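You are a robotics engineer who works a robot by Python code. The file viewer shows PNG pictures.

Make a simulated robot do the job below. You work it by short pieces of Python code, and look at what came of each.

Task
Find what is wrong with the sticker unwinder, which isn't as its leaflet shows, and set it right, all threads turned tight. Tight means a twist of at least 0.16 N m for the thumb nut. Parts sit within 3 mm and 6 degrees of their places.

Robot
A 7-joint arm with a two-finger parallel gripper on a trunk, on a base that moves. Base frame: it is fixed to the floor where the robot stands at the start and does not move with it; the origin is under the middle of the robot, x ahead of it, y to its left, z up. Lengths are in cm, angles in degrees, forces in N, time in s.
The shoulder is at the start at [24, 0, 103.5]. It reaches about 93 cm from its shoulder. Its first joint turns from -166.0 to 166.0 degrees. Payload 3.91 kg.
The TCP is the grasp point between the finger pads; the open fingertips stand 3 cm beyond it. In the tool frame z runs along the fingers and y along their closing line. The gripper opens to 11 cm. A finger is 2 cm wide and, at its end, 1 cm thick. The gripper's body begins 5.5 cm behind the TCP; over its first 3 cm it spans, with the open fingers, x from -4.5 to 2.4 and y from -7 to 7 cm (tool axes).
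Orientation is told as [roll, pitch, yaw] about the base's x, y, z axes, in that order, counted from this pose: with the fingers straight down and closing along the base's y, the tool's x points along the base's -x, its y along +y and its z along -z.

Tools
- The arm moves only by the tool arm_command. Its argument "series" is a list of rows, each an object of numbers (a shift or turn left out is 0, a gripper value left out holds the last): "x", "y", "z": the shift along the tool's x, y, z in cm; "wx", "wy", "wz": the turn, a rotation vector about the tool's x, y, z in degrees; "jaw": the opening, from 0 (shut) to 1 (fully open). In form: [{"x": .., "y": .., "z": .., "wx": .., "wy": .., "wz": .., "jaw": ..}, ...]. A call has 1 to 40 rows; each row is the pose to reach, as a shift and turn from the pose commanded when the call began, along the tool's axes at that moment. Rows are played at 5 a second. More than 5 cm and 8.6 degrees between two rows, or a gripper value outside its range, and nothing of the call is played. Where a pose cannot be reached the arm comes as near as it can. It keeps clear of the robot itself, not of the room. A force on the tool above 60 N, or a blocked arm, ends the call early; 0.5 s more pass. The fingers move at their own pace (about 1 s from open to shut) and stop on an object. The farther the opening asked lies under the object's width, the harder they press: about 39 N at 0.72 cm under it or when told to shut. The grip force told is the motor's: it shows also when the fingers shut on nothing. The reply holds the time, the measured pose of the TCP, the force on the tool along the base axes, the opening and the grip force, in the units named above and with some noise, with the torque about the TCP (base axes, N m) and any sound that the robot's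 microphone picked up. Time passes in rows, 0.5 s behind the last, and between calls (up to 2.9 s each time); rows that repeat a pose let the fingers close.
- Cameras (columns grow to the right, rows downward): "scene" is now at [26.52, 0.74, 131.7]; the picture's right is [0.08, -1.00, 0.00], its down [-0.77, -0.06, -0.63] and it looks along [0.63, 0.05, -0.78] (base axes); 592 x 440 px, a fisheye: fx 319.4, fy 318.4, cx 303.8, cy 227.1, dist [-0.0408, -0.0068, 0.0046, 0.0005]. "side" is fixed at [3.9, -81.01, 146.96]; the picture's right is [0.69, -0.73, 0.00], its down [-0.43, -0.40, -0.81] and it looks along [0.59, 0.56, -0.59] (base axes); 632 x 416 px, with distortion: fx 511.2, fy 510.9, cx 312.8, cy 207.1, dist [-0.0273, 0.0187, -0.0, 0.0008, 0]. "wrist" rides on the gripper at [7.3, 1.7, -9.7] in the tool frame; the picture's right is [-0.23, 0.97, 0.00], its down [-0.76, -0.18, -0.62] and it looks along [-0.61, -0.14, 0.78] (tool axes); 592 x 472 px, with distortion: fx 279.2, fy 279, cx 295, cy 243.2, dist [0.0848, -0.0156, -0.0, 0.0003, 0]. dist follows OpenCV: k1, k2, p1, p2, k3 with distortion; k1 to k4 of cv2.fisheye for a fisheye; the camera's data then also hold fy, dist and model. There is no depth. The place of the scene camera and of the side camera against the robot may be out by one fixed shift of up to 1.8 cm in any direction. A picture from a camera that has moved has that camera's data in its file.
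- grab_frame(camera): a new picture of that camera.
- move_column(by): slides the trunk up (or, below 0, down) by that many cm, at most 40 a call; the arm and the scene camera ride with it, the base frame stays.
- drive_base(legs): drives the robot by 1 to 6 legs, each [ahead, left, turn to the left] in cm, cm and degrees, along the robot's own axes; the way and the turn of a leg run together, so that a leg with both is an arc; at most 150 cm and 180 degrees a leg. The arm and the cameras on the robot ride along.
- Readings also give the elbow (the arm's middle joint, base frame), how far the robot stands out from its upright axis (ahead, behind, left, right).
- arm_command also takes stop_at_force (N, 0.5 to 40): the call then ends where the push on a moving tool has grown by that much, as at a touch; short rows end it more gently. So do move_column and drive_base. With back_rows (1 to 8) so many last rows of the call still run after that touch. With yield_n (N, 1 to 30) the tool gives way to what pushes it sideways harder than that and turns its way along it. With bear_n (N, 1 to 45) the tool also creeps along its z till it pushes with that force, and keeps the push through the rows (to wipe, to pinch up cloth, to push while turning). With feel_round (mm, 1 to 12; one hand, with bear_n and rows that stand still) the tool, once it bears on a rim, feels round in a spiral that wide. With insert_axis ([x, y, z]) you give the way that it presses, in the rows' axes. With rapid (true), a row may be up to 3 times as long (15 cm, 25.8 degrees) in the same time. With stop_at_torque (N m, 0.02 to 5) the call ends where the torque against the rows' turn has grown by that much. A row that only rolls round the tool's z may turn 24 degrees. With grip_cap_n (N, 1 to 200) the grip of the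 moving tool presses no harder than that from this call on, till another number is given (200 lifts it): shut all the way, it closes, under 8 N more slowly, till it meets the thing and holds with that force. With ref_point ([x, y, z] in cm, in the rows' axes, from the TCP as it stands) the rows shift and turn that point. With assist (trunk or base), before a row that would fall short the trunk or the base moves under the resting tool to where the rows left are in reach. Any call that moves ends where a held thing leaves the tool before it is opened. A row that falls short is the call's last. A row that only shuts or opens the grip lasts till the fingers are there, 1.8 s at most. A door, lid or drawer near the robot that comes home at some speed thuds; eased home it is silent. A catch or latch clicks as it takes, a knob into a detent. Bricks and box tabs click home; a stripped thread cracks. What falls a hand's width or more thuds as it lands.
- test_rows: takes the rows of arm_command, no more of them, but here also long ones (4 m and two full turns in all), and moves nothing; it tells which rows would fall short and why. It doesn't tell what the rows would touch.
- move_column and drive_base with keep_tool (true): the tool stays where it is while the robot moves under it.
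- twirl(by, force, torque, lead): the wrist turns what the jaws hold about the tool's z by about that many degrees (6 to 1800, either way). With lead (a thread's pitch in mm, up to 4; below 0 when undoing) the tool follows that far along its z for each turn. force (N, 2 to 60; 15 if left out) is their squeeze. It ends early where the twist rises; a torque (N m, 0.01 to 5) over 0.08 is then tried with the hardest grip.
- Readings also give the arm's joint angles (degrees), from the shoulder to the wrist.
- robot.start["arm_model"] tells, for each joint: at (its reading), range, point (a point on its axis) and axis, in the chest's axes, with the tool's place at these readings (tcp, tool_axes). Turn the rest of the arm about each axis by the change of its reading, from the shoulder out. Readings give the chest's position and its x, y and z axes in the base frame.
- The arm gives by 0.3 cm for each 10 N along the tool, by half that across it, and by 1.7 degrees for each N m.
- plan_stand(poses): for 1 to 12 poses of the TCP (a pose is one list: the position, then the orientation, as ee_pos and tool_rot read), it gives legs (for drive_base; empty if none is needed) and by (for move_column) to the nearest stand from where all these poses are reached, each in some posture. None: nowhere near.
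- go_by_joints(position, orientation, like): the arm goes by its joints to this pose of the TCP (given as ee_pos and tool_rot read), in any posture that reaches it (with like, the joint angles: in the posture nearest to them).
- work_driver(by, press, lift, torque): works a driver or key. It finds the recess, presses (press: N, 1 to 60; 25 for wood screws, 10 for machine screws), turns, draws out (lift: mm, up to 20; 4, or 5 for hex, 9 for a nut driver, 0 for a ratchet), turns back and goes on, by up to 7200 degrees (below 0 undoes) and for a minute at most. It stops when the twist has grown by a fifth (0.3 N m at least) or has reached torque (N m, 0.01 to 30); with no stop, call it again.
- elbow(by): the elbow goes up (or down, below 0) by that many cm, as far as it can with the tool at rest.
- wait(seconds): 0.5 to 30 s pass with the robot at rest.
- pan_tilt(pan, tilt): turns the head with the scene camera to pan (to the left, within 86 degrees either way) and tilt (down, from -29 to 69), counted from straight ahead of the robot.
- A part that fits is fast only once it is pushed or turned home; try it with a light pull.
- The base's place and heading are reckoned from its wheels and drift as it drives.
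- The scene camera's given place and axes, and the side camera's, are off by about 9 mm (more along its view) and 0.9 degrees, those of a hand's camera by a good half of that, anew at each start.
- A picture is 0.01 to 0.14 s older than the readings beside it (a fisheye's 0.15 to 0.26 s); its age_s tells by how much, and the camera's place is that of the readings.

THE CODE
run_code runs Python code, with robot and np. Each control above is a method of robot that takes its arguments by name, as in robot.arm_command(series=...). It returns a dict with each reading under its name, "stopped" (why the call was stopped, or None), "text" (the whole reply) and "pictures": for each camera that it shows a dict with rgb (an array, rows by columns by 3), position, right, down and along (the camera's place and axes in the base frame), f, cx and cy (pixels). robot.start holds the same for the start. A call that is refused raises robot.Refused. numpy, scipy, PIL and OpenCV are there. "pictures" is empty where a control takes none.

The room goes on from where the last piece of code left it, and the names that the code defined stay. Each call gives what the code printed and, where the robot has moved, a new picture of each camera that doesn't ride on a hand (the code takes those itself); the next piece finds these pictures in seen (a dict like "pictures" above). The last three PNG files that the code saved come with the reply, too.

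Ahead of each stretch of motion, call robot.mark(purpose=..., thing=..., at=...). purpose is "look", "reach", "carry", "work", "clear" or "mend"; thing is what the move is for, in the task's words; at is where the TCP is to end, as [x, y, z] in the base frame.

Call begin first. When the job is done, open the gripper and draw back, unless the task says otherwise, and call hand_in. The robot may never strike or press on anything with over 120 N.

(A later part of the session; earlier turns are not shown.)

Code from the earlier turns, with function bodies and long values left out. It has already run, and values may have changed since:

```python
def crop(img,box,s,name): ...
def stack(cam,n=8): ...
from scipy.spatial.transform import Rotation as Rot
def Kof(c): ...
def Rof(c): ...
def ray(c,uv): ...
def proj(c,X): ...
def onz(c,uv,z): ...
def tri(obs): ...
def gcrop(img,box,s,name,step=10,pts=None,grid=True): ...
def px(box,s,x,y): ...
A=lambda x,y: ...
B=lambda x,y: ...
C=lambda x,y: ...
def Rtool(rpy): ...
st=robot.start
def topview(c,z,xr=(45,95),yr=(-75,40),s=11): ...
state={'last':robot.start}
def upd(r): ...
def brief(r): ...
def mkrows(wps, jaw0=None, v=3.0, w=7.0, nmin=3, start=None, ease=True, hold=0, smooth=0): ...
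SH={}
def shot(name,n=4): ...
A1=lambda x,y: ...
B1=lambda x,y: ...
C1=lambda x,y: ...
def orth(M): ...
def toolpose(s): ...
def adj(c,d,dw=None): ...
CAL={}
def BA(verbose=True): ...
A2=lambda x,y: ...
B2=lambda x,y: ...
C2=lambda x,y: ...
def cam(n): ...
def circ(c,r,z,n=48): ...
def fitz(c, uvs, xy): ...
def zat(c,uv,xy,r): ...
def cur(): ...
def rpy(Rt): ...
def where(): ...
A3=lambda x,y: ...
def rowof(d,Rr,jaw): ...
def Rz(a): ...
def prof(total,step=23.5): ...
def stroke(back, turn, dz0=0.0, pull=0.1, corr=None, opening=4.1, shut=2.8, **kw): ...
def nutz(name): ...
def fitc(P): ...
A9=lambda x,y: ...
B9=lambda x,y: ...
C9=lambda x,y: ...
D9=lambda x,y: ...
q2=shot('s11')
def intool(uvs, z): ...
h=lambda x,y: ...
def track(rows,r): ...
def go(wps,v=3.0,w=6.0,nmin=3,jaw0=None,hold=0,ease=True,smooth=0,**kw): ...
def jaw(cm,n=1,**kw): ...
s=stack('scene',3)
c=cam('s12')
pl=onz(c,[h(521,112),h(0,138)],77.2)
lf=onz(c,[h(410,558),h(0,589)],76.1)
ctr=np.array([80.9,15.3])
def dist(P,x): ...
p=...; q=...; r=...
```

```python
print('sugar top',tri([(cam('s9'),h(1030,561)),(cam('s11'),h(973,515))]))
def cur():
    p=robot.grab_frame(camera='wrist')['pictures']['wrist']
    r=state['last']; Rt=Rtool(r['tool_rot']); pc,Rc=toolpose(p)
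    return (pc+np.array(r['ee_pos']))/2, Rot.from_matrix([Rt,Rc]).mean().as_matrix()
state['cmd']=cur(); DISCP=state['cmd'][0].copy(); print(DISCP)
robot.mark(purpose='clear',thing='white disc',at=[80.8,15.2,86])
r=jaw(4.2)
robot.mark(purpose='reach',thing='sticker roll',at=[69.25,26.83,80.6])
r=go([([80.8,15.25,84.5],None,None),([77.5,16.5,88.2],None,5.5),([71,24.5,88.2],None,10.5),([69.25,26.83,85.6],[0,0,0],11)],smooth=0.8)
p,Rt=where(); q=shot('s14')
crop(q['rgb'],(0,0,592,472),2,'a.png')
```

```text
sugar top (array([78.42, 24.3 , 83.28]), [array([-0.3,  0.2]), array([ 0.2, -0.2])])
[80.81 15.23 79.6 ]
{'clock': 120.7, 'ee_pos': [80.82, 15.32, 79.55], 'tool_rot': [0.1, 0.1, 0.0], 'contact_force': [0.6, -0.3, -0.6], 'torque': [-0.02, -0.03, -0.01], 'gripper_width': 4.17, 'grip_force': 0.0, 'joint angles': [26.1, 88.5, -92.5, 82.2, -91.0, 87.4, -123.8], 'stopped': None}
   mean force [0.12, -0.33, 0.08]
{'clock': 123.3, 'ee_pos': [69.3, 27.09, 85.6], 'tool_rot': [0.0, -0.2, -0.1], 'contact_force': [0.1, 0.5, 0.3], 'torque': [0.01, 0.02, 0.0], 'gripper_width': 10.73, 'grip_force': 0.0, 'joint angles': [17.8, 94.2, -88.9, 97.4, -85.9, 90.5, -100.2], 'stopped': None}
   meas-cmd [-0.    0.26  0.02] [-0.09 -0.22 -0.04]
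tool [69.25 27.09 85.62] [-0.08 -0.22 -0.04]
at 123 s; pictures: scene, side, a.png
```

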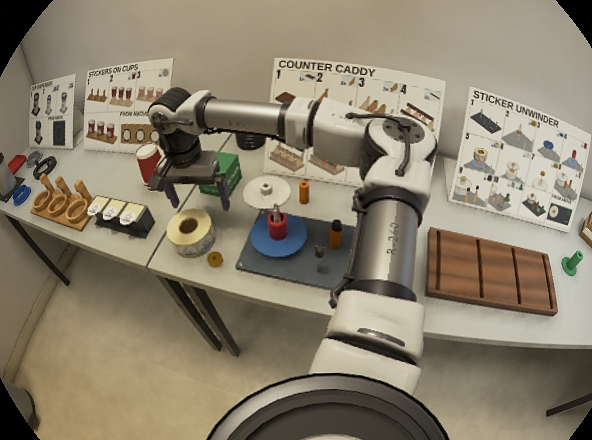

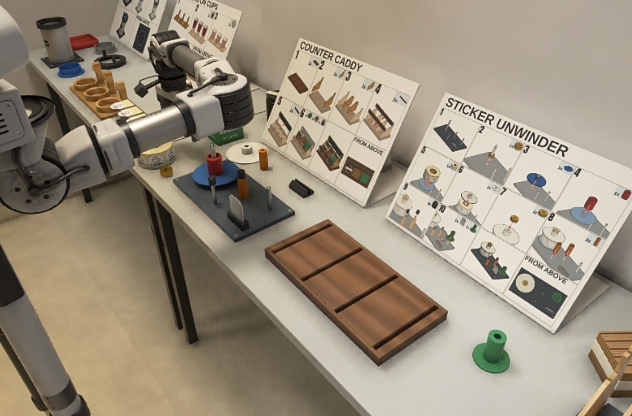

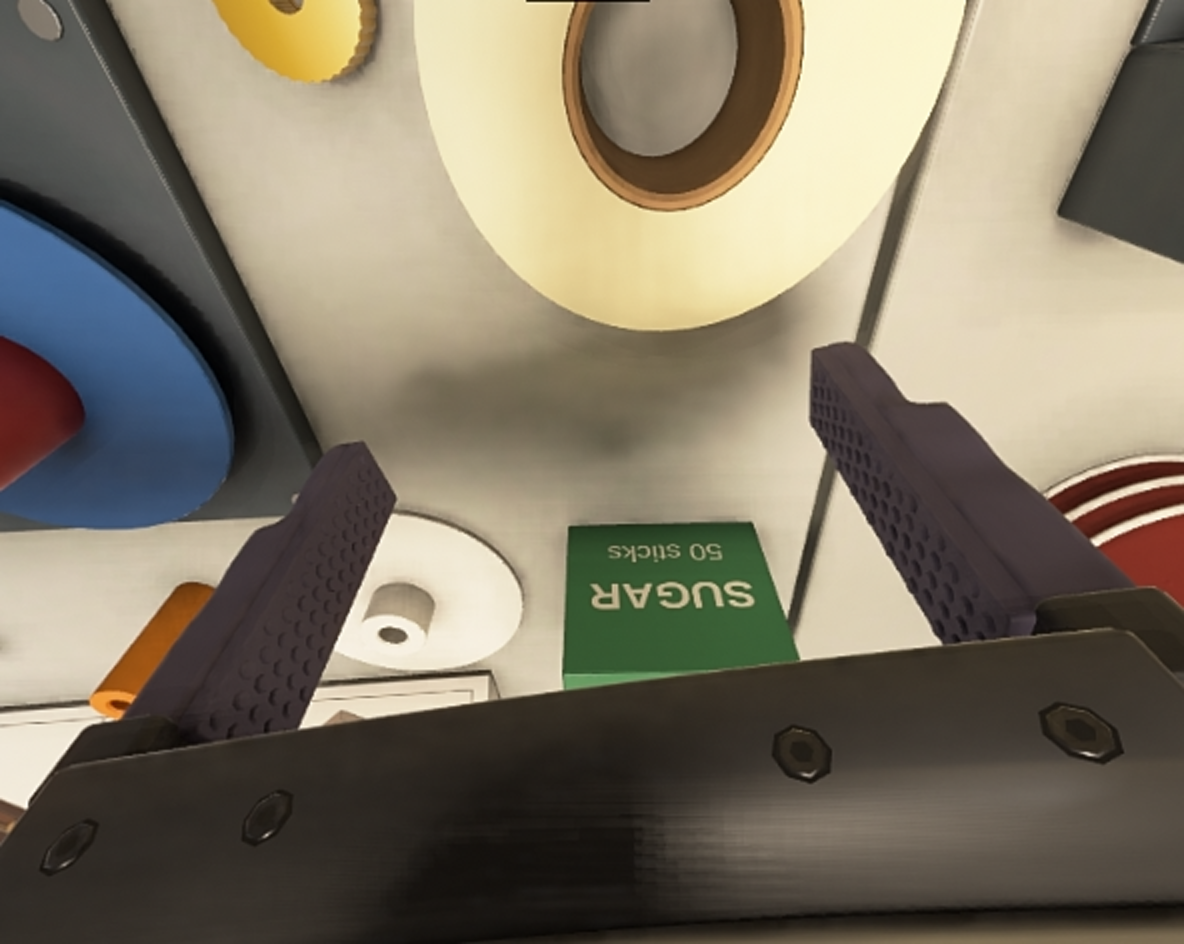

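```python
print(r['text'])
q=shot('s14b'); c=cam('s14b')
print('diff',np.abs(q['rgb'].astype(int)-SH['s14']['rgb']).mean())
pts=[h(414,30),h(440,165),h(500,265),h(660,331),h(800,275),h(900,160),h(963,20)]
print('outer',fitc(onz(c,pts,80.75)))
print('hole',fitc(onz(c,[h(581,60),h(610,160),h(665,194),h(740,160),h(786,50)],80.75)))
print('hole bottom',fitc(onz(c,[h(585,90),h(650,156),h(710,125),h(738,45)],76.0)))
s=stack('scene',4); sd=stack('side',4)
crop(s['rgb'],(130,160,330,310),6,'a.png'); crop(sd['rgb'],(110,100,290,230),6,'b.png')
gcrop(q['rgb'],(195,0,495,175),4,'c.png',step=20)
```

```text
clock: 123.3
ee_pos: [69.3, 27.09, 85.6]
tool_rot: [0.0, -0.2, -0.1]
contact_force: [0.1, 0.5, 0.3]
torque: [0.01, 0.02, 0.0]
gripper_width: 10.73
grip_force: 0.0
joint angles: [17.8, 94.2, -88.9, 97.4, -85.9, 90.5, -100.2]
elbow: [59.29, -7.59, 105.51]
joints allow a turn about the tool's z of: [280.0, -70.0]
trunk travel left (down, up): [-54.3, 13.9]
robot x, y, heading: [0.12, -0.04, -0.0]
stands out: [73.7, 34.0, 34.0, 34.0]
chest position: [14.01, 0.02, 102.88]
chest axes: [[1.0, 0.0, 0.0], [0.0, 1.0, 0.0], [0.0, 0.0, 1.0]]
head pan, tilt: [4.5, 50.9]
diff 4.681894420903955
outer (array([62.92, 30.4 ,  5.04]), array([-0.07,  0.01,  0.08,  0.01, -0.07, -0.05,  0.09]))
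hole (array([62.92, 30.51,  1.95]), array([ 0.02, -0.04,  0.03, -0.  , -0.01]))
hole bottom (array([62.97, 30.5 ,  1.98]), array([-0.,  0., -0.,  0.]))
at 123 s; pictures: a.png, b.png, c.png
```

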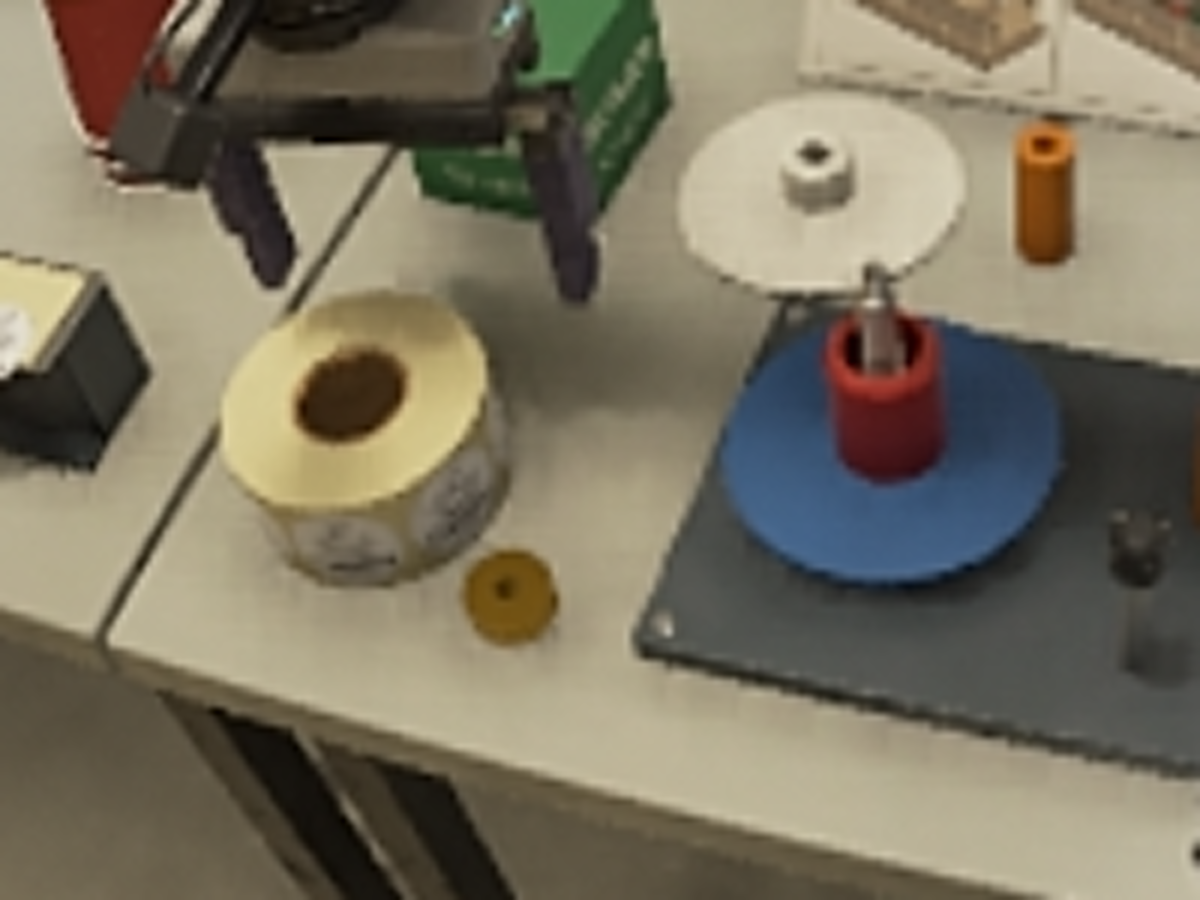

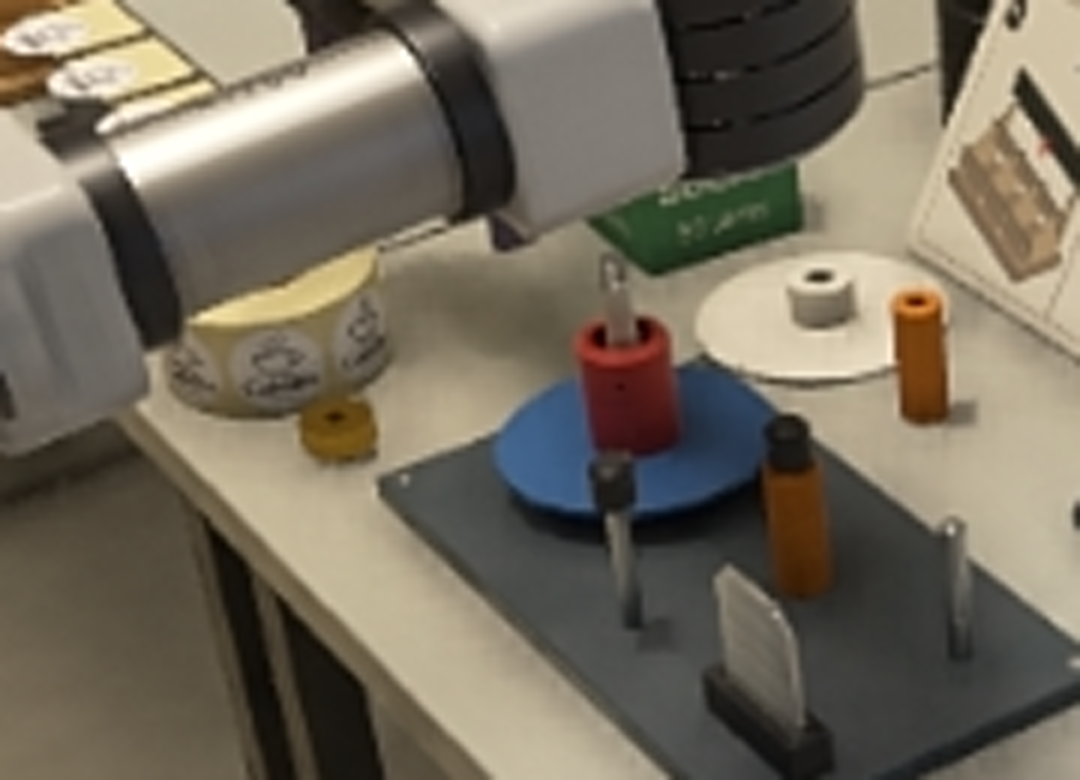

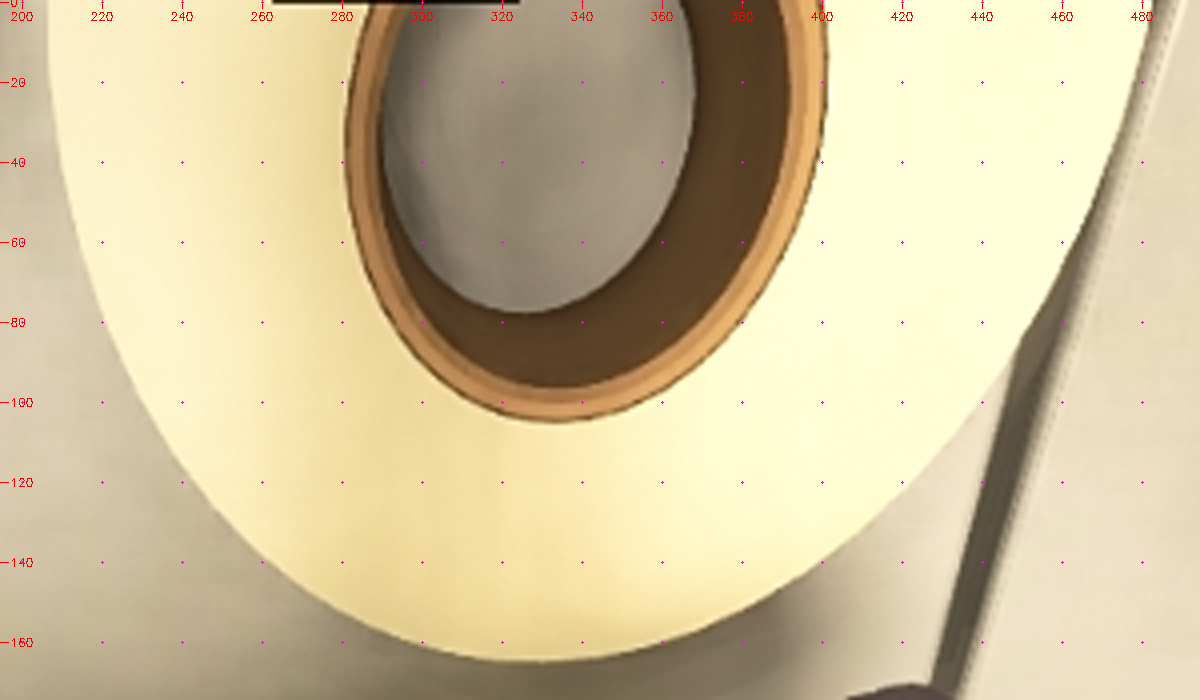

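```python
print('dispenser corner',onz(c,h(1058,215),76.0))
robot.mark(purpose='reach',thing='sticker roll',at=[62.93,30.45,80.8])
r=go([([62.93,30.4,84.8],[0,0,8],11)],v=2.0,hold=1)
p,Rt=where(); q=shot('s15')
gcrop(q['rgb'],(150,50,450,310),4,'a.png',step=20)
```

```text
dispenser corner [69.32 41.27 76.  ]
{'clock': 124.7, 'ee_pos': [62.76, 30.55, 84.78], 'tool_rot': [0.4, 0.1, 7.6], 'contact_force': [-0.1, 0.0, 0.8], 'torque': [-0.02, 0.03, 0.02], 'gripper_width': 10.73, 'grip_force': 0.0, 'joint angles': [14.5, 93.7, -89.3, 105.0, -86.1, 89.3, -97.0], 'stopped': None}
   meas-cmd [-0.14  0.25 -0.01] [ 0.35  0.04 -0.34]
tool [62.79 30.65 84.79] [ 0.35 -0.01  7.66]
at 125 s; pictures: scene, side, a.png
```

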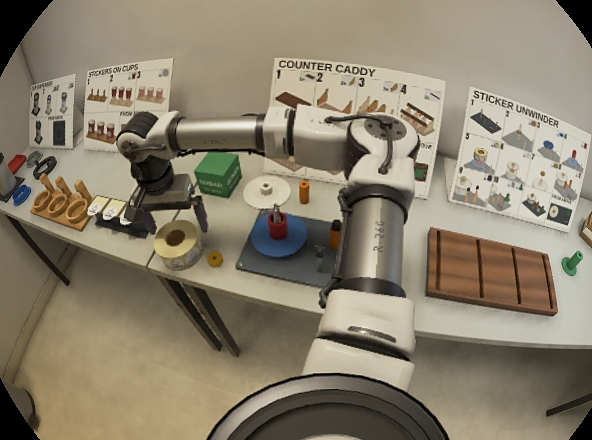

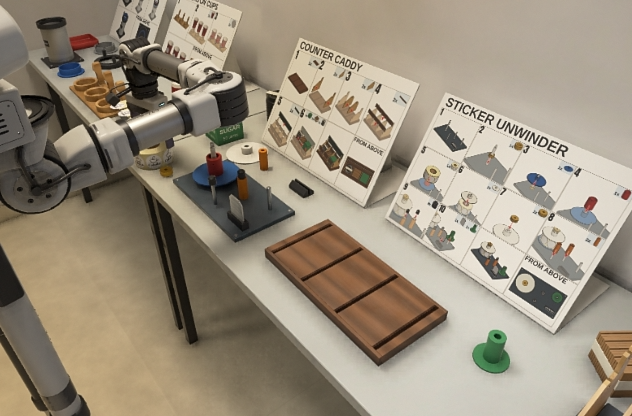

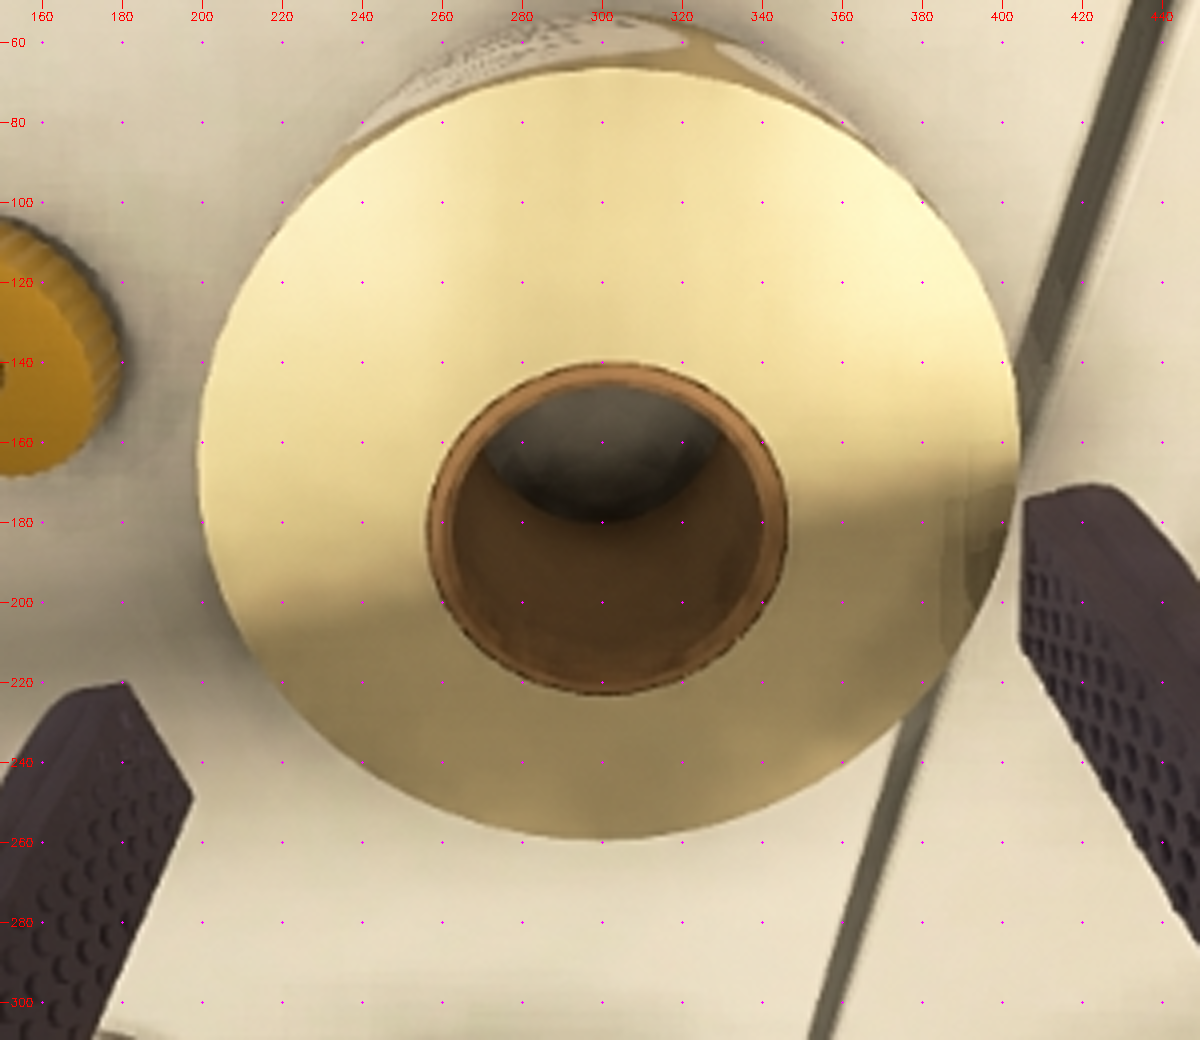

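```python
E=lambda x,y:px((150,50),4,x,y)
p,Rt=where()
o=fitc(intool([E(197,455),E(1021,450),E(615,68),E(600,840),E(290,215),E(920,190),E(300,716),E(900,715)],p[2]-80.75)); print(o)
print(fitc(intool([E(426,530),E(789,530),E(608,362),E(608,696)],p[2]-80.75)))
print('world',p+Rt@[o[0][0],o[0][1],p[2]-80.75], state['cmd'][0])
```

```text
tool [62.79 30.65 84.79] [ 0.35 -0.01  7.66]
(array([0.97, 0.72, 5.03]), array([-0.01,  0.02, -0.01,  0.02, -0.02,  0.03,  0.02, -0.05]))
(array([0.94, 0.73, 2.29]), array([-0., -0.,  0.,  0.]))
world [61.73 31.25 80.75] [62.9  30.46 84.8 ]
at 125 s; pictures: none, as the robot has not moved
```

```python
r=upd(robot.wait(seconds=0.5)); brief(r)
p,Rt=where(); q=shot('s16')
gcrop(q['rgb'],(150,50,450,310),4,'a.png',step=20)
```

```text
{'clock': 125.2, 'ee_pos': [62.77, 30.56, 84.79], 'tool_rot': [0.4, 0.2, 7.6], 'contact_force': [-0.5, 0.1, 0.6], 'torque': [0.01, -0.01, 0.02], 'gripper_width': 10.73, 'grip_force': 0.1, 'joint angles': [14.5, 93.7, -89.3, 104.9, -86.1, 89.3, -97.1], 'stopped': None}
tool [62.8  30.66 84.8 ] [0.37 0.07 7.66]
at 125 s; pictures: scene, side, a.png
```

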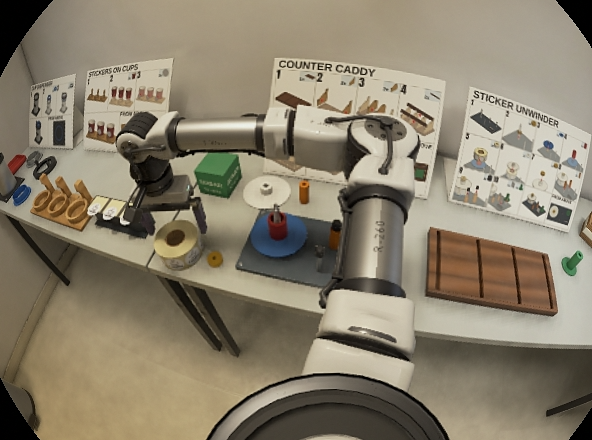

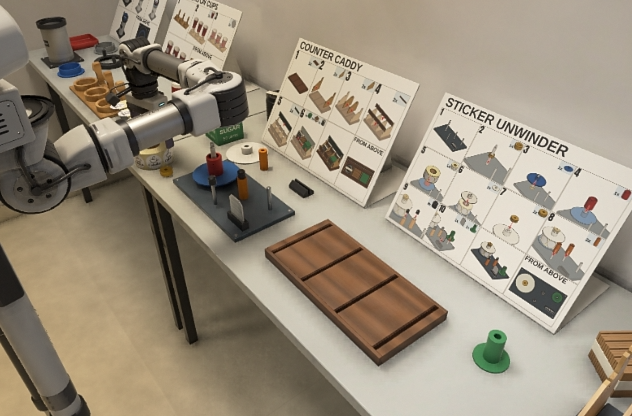

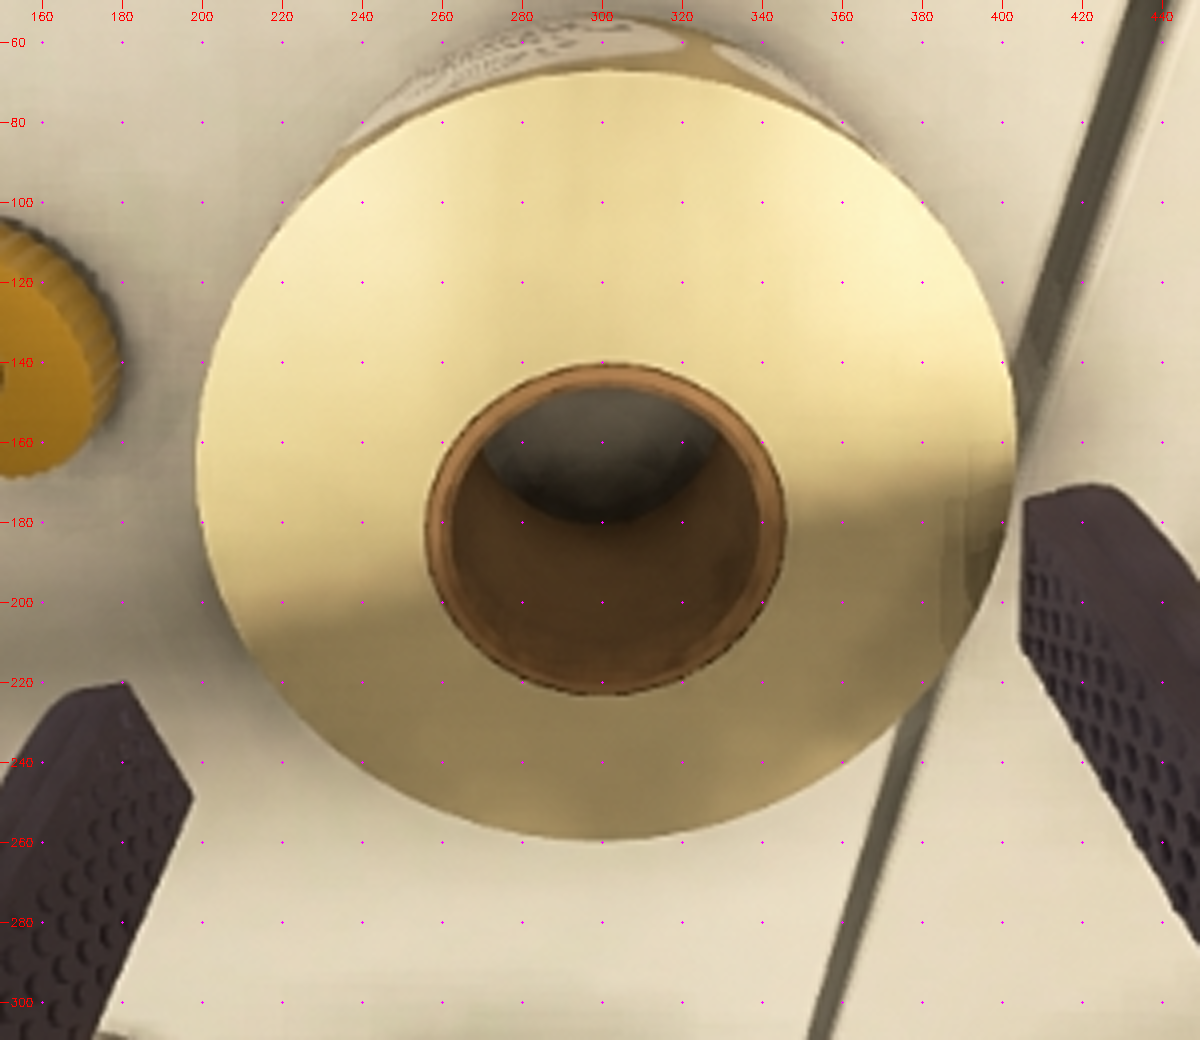

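```python
pc,Rc=state['cmd']; state['cmd']=((pc+p)/2,Rot.from_matrix([Rc,Rt]).mean().as_matrix())
robot.mark(purpose='reach',thing='sticker roll',at=[61.75,31.2,80.8])
r=go([([61.78,31.18,84.4],[0,0,8],11),([61.78,31.18,80.8],[0,0,8],11)],v=0.6,stop_at_force=5)
p,Rt=where(); q=shot('s17')
gcrop(q['rgb'],(150,90,450,350),4,'a.png',step=20)
```

```text
{'clock': 128.1, 'ee_pos': [61.87, 31.1, 80.76], 'tool_rot': [-0.2, 0.1, 8.1], 'contact_force': [0.8, 0.3, 0.8], 'torque': [-0.03, -0.01, -0.06], 'gripper_width': 10.73, 'grip_force': 0.1, 'joint angles': [13.4, 91.8, -92.5, 105.7, -88.9, 87.3, -95.9], 'stopped': None}
   meas-cmd [ 0.13 -0.15 -0.03] [-0.22  0.04  0.13]
tool [61.91 31.03 80.77] [-0.21  0.07  8.13]
at 128 s; pictures: scene, side, a.png
```

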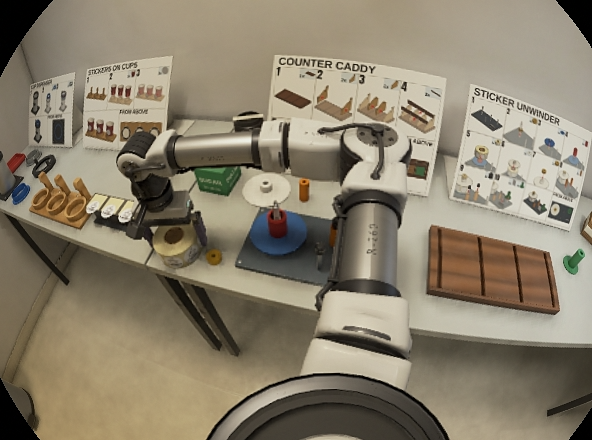

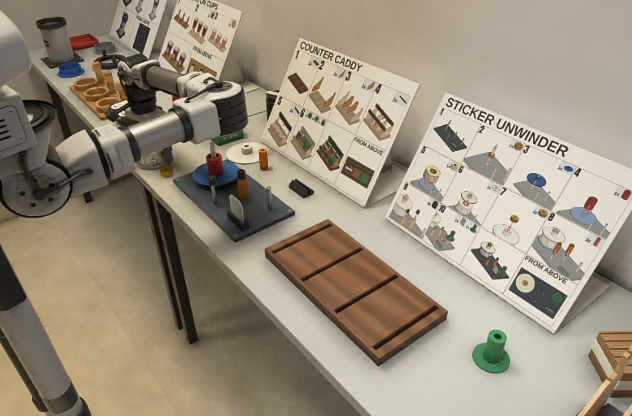

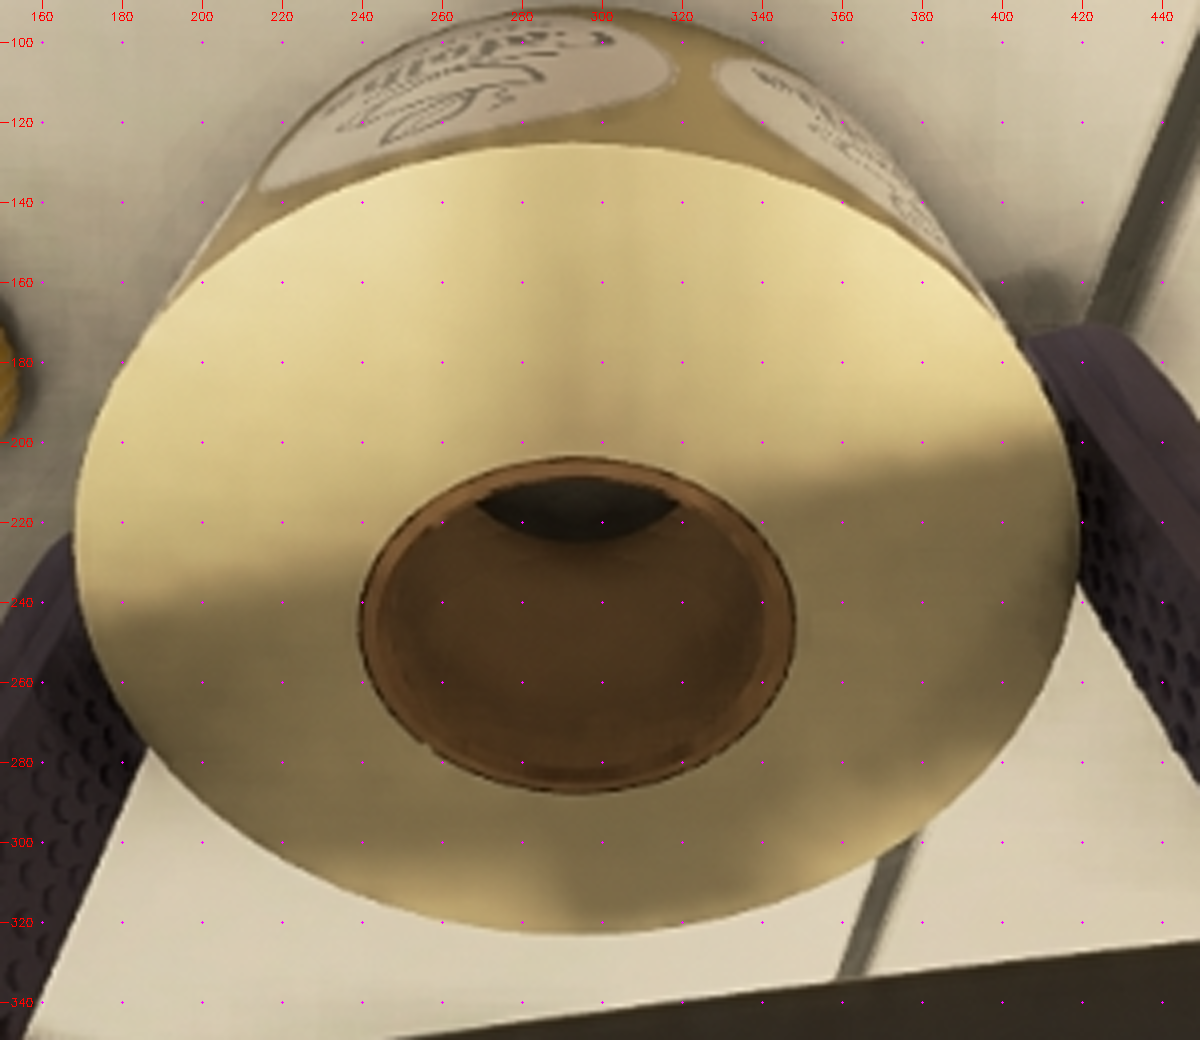

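```python
r=jaw(9.35,2)
robot.mark(purpose='carry',thing='sticker roll',at=[66.5,10.1,83.5])
r=go([([61.85,31.1,84.5],None,None),([64.0,21.5,92.5],[0,0,4],None)],smooth=0.8)
p,Rt=where(); q=shot('s18')
crop(q['rgb'],(0,0,592,472),2,'a.png')
gcrop(q['rgb'],(150,90,450,350),4,'b.png',step=20)
```

```text
{'clock': 129.1, 'ee_pos': [61.87, 31.11, 80.76], 'tool_rot': [-0.2, 0.1, 8.1], 'contact_force': [-0.9, -0.7, 0.3], 'torque': [0.08, -0.06, 0.02], 'gripper_width': 9.82, 'grip_force': 23.5, 'joint angles': [13.4, 91.8, -92.5, 105.7, -88.9, 87.2, -95.9], 'stopped': None}
   mean force [-0.06, 0.04, 0.26]
{'clock': 131.2, 'ee_pos': [63.9, 21.28, 92.38], 'tool_rot': [-0.2, -0.1, 4.1], 'contact_force': [-0.5, 0.8, -2.1], 'torque': [-0.01, 0.03, 0.0], 'gripper_width': 9.81, 'grip_force': 23.3, 'joint angles': [28.5, 99.7, -80.2, 110.9, -77.5, 95.7, -100.3], 'stopped': None}
   meas-cmd [-0.01 -0.25 -0.11] [-0.24 -0.17  0.18]
tool [63.99 21.25 92.39] [-0.25 -0.15  4.18]
at 131 s; pictures: scene, side, a.png, b.png
```

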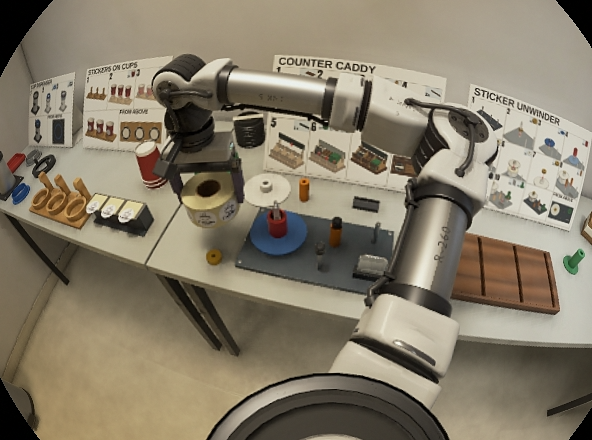

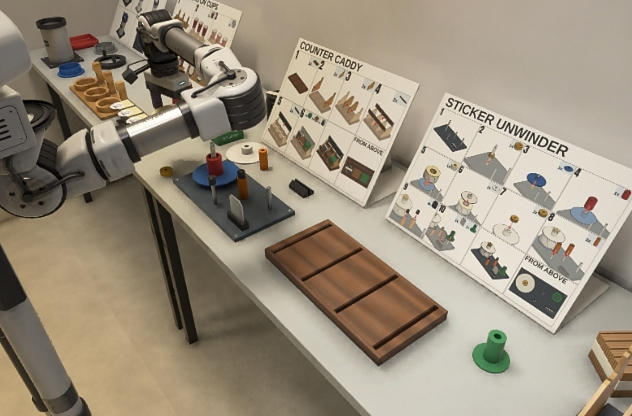

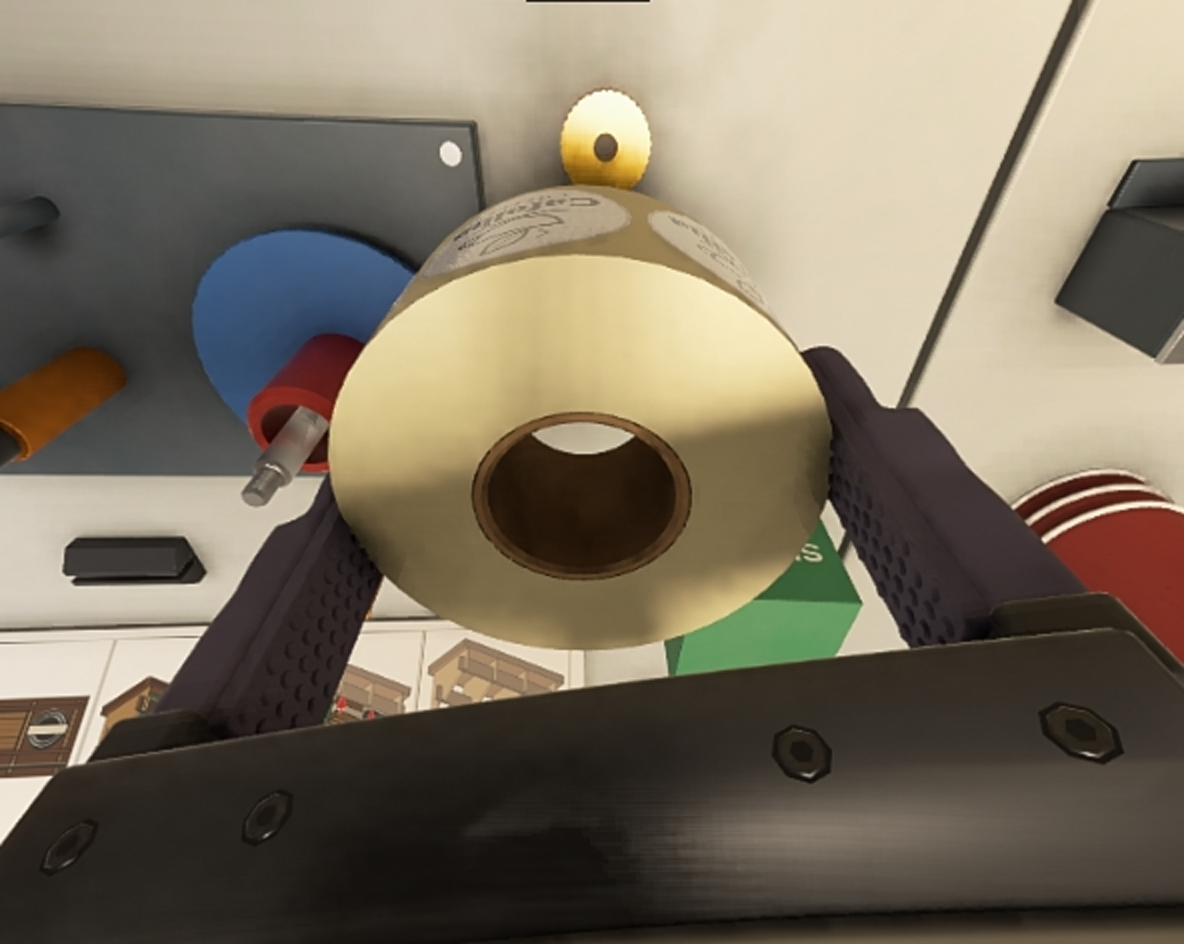

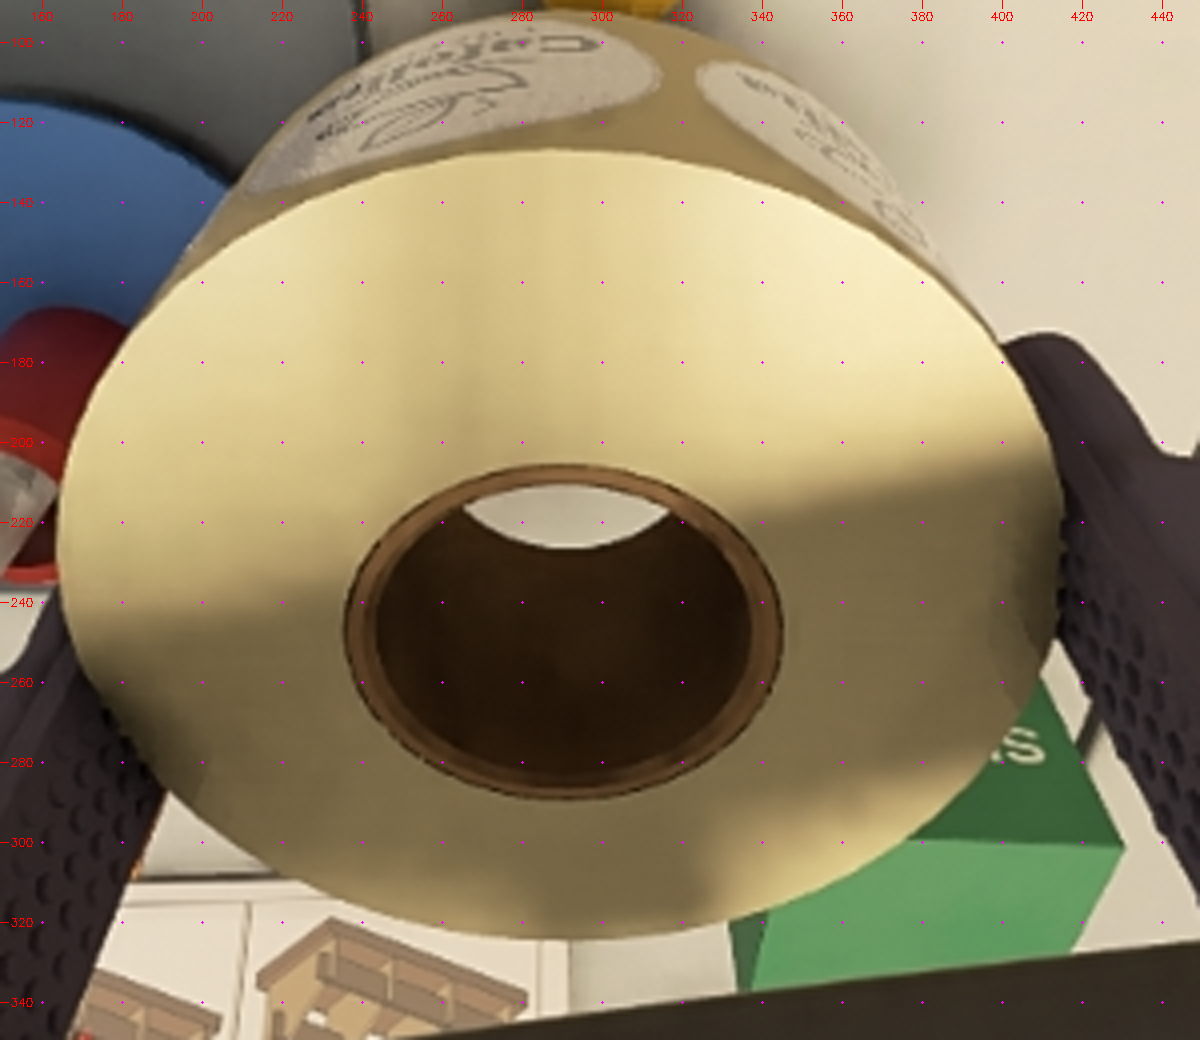

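```python
F=lambda x,y:px((150,90),4,x,y)
ro=fitc(intool([F(56,545),F(1064,540),F(560,150),F(560,940),F(200,270),F(930,276)],0.02)); print('roll in tool',ro)
print('ring',fitc(intool([F(344,630),F(784,630),F(562,464),F(562,801)],0.02)))
print('bottom hole',fitc(intool([F(466,507),F(565,549),F(669,510),F(510,537),F(625,537)],4.77)))
gcrop(q['rgb'],(110,155,200,260),10,'a.png')
print('nut on table',onz(cam('s18'),h(605,147),77.45))
```

```text
roll in tool (array([ 0.1 , -0.  ,  5.02]), array([ 0.01, -0.01,  0.  ,  0.  , -0.02,  0.01]))
ring (array([0.09, 0.  , 2.29]), array([-0.01, -0.01,  0.01,  0.  ]))
bottom hole (array([-0.06, -0.02,  1.88]), array([-0.  ,  0.01,  0.01,  0.  , -0.01]))
nut on table [59.94 22.52 77.45]
at 131 s; pictures: a.png
```

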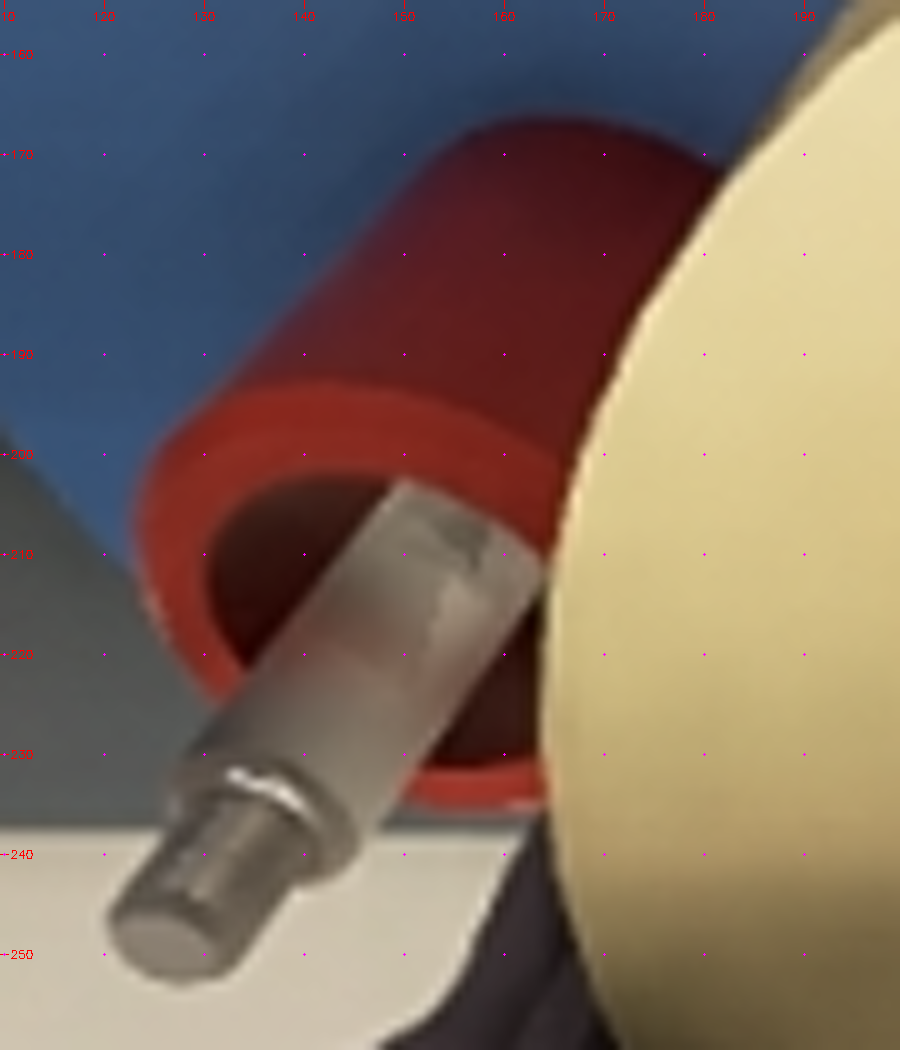

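```python
G=lambda x,y:px((110,155),10,x,y); c=cam('s18')
print('inner',fitc(onz(c,[G(205,570),G(330,473),G(245,668),G(480,767),G(430,764),G(250,497)],83.55)))
print('outer',fitc(onz(c,[G(133,520),G(330,382),G(555,455),G(200,690),G(200,412)],83.35)))
print('spindle',onz(c,G(162,946),87.22))
print('base',np.linalg.norm(onz(c,[G(545,115),G(640,131),G(715,168),G(470,133)],78.72)[:,:2]-[66.52,10.12],axis=1))
```

```text
inner (array([66.48, 10.04,  1.3 ]), array([ 0.  ,  0.  ,  0.  ,  0.01, -0.01, -0.01]))
outer (array([66.55, 10.11,  1.97]), array([-0.02,  0.01, -0.01,  0.01,  0.01]))
spindle [66.49 10.02 87.22]
base [1.91 1.86 1.82 1.93]
at 131 s; pictures: none, as the robot has not moved
```

```python
robot.mark(purpose='carry',thing='sticker roll',at=[66.55,10.07,83.5])
r=go([([66.3,11.5,93.2],[0,0,0],None),([66.55,10.1,92.6],[0,0,0],None),([66.55,10.1,89.3],[0,0,0],None)],v=1.8,smooth=0.4,hold=1)
p,Rt=where(); q=shot('s19')
gcrop((255*(q['rgb']/255.)**0.6).astype(np.uint8),(220,180,370,310),7,'a.png')
```

```text
{'clock': 134.0, 'ee_pos': [66.59, 10.01, 89.34], 'tool_rot': [-0.2, -0.3, -0.2], 'contact_force': [0.6, -0.2, -3.0], 'torque': [-0.02, 0.0, 0.0], 'gripper_width': 9.81, 'grip_force': 23.5, 'joint angles': [44.8, 95.9, -81.7, 115.5, -81.3, 95.0, -108.3], 'stopped': None}
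   meas-cmd [ 0.05 -0.01  0.03] [-0.18 -0.29 -0.15]
tool [66.6  10.09 89.33] [-0.18 -0.29 -0.14]
at 134 s; pictures: scene, side, a.png
```

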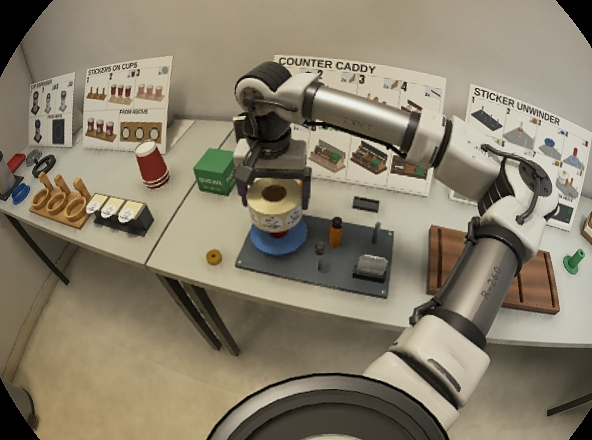

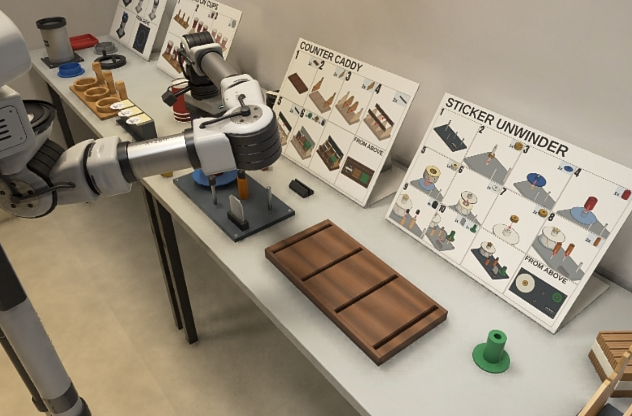

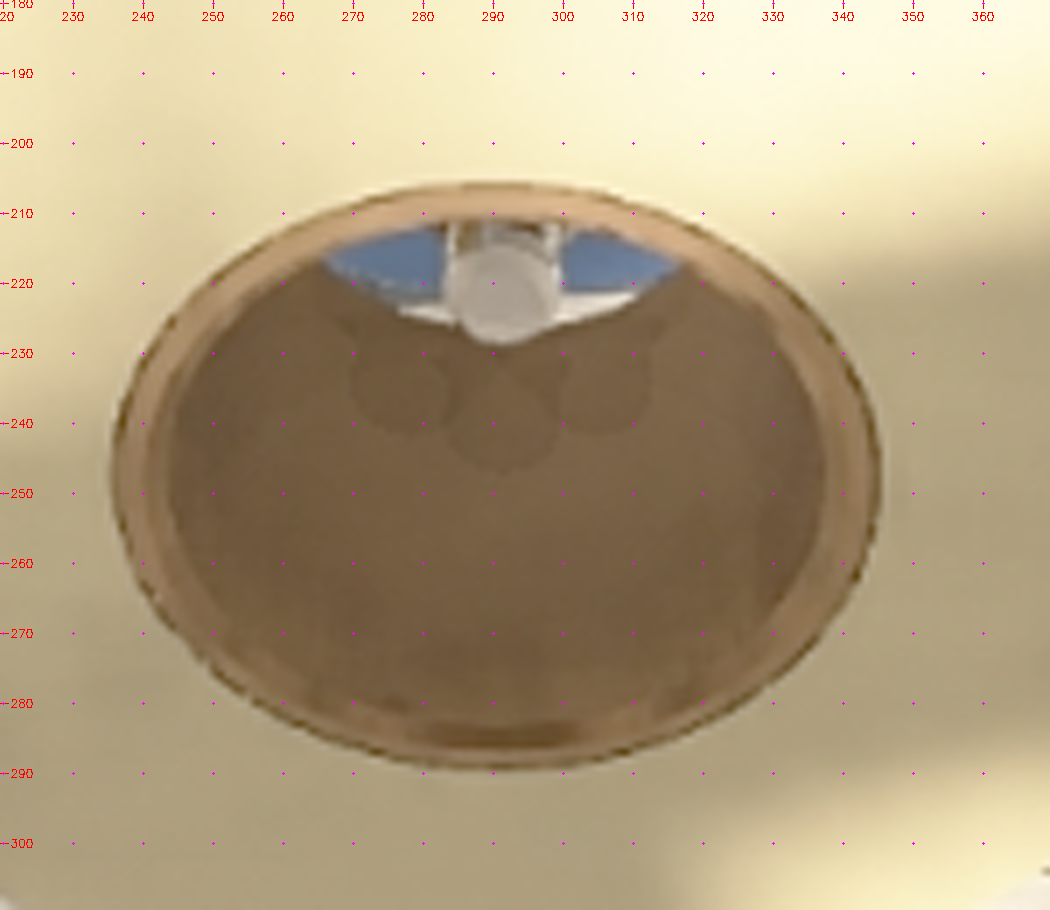

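```python
H=lambda x,y:px((220,180),7,x,y)
sp=intool(H(503,304),p[2]-87.22); print('spindle in tool',sp)
if np.linalg.norm(sp[:2]-[0.07,0])<0.15:
    r=go([([66.56,10.1,84.2],[0,0,0],None)],v=0.4,ease=False,stop_at_force=7)
    if not r['stopped']:
        r=go([([66.56,10.1,83.0],[0,0,0],None)],v=0.2,ease=False,stop_at_force=4)
    p,Rt=where(); q=shot('s20'); crop(q['rgb'],(0,0,592,472),2,'a.png')
```

```text
spindle in tool [0.16 0.03 2.11]
{'clock': 137.0, 'ee_pos': [66.55, 10.13, 84.05], 'tool_rot': [-0.2, -0.2, -0.2], 'contact_force': [0.7, 0.3, -2.5], 'torque': [0.0, -0.02, -0.04], 'gripper_width': 9.81, 'grip_force': 23.7, 'joint angles': [44.9, 92.4, -87.6, 116.8, -86.9, 91.2, -107.9], 'stopped': None}
   meas-cmd [-0.04  0.02 -0.1 ] [-0.24 -0.22 -0.11]
{'clock': 138.5, 'ee_pos': [66.53, 10.14, 83.54], 'tool_rot': [-0.2, -0.3, -0.2], 'contact_force': [-0.2, 0.3, -2.7], 'torque': [0.02, -0.01, 0.01], 'gripper_width': 9.81, 'grip_force': 22.9, 'joint angles': [45.0, 92.1, -88.1, 116.9, -87.5, 90.8, -107.9], 'stopped': "stopped in row 5: the force on the tool changed by as much as was asked; the commanded pose now lies on the row's line, as far along as the tool got"}
{'stopped in row 5': "the force on the tool changed by as much as was asked; the commanded pose now lies on the row's line, as far along as the tool got"}
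tool [66.53 10.18 83.67] [-0.24 -0.24 -0.13]
at 139 s; pictures: scene, side, a.png
```

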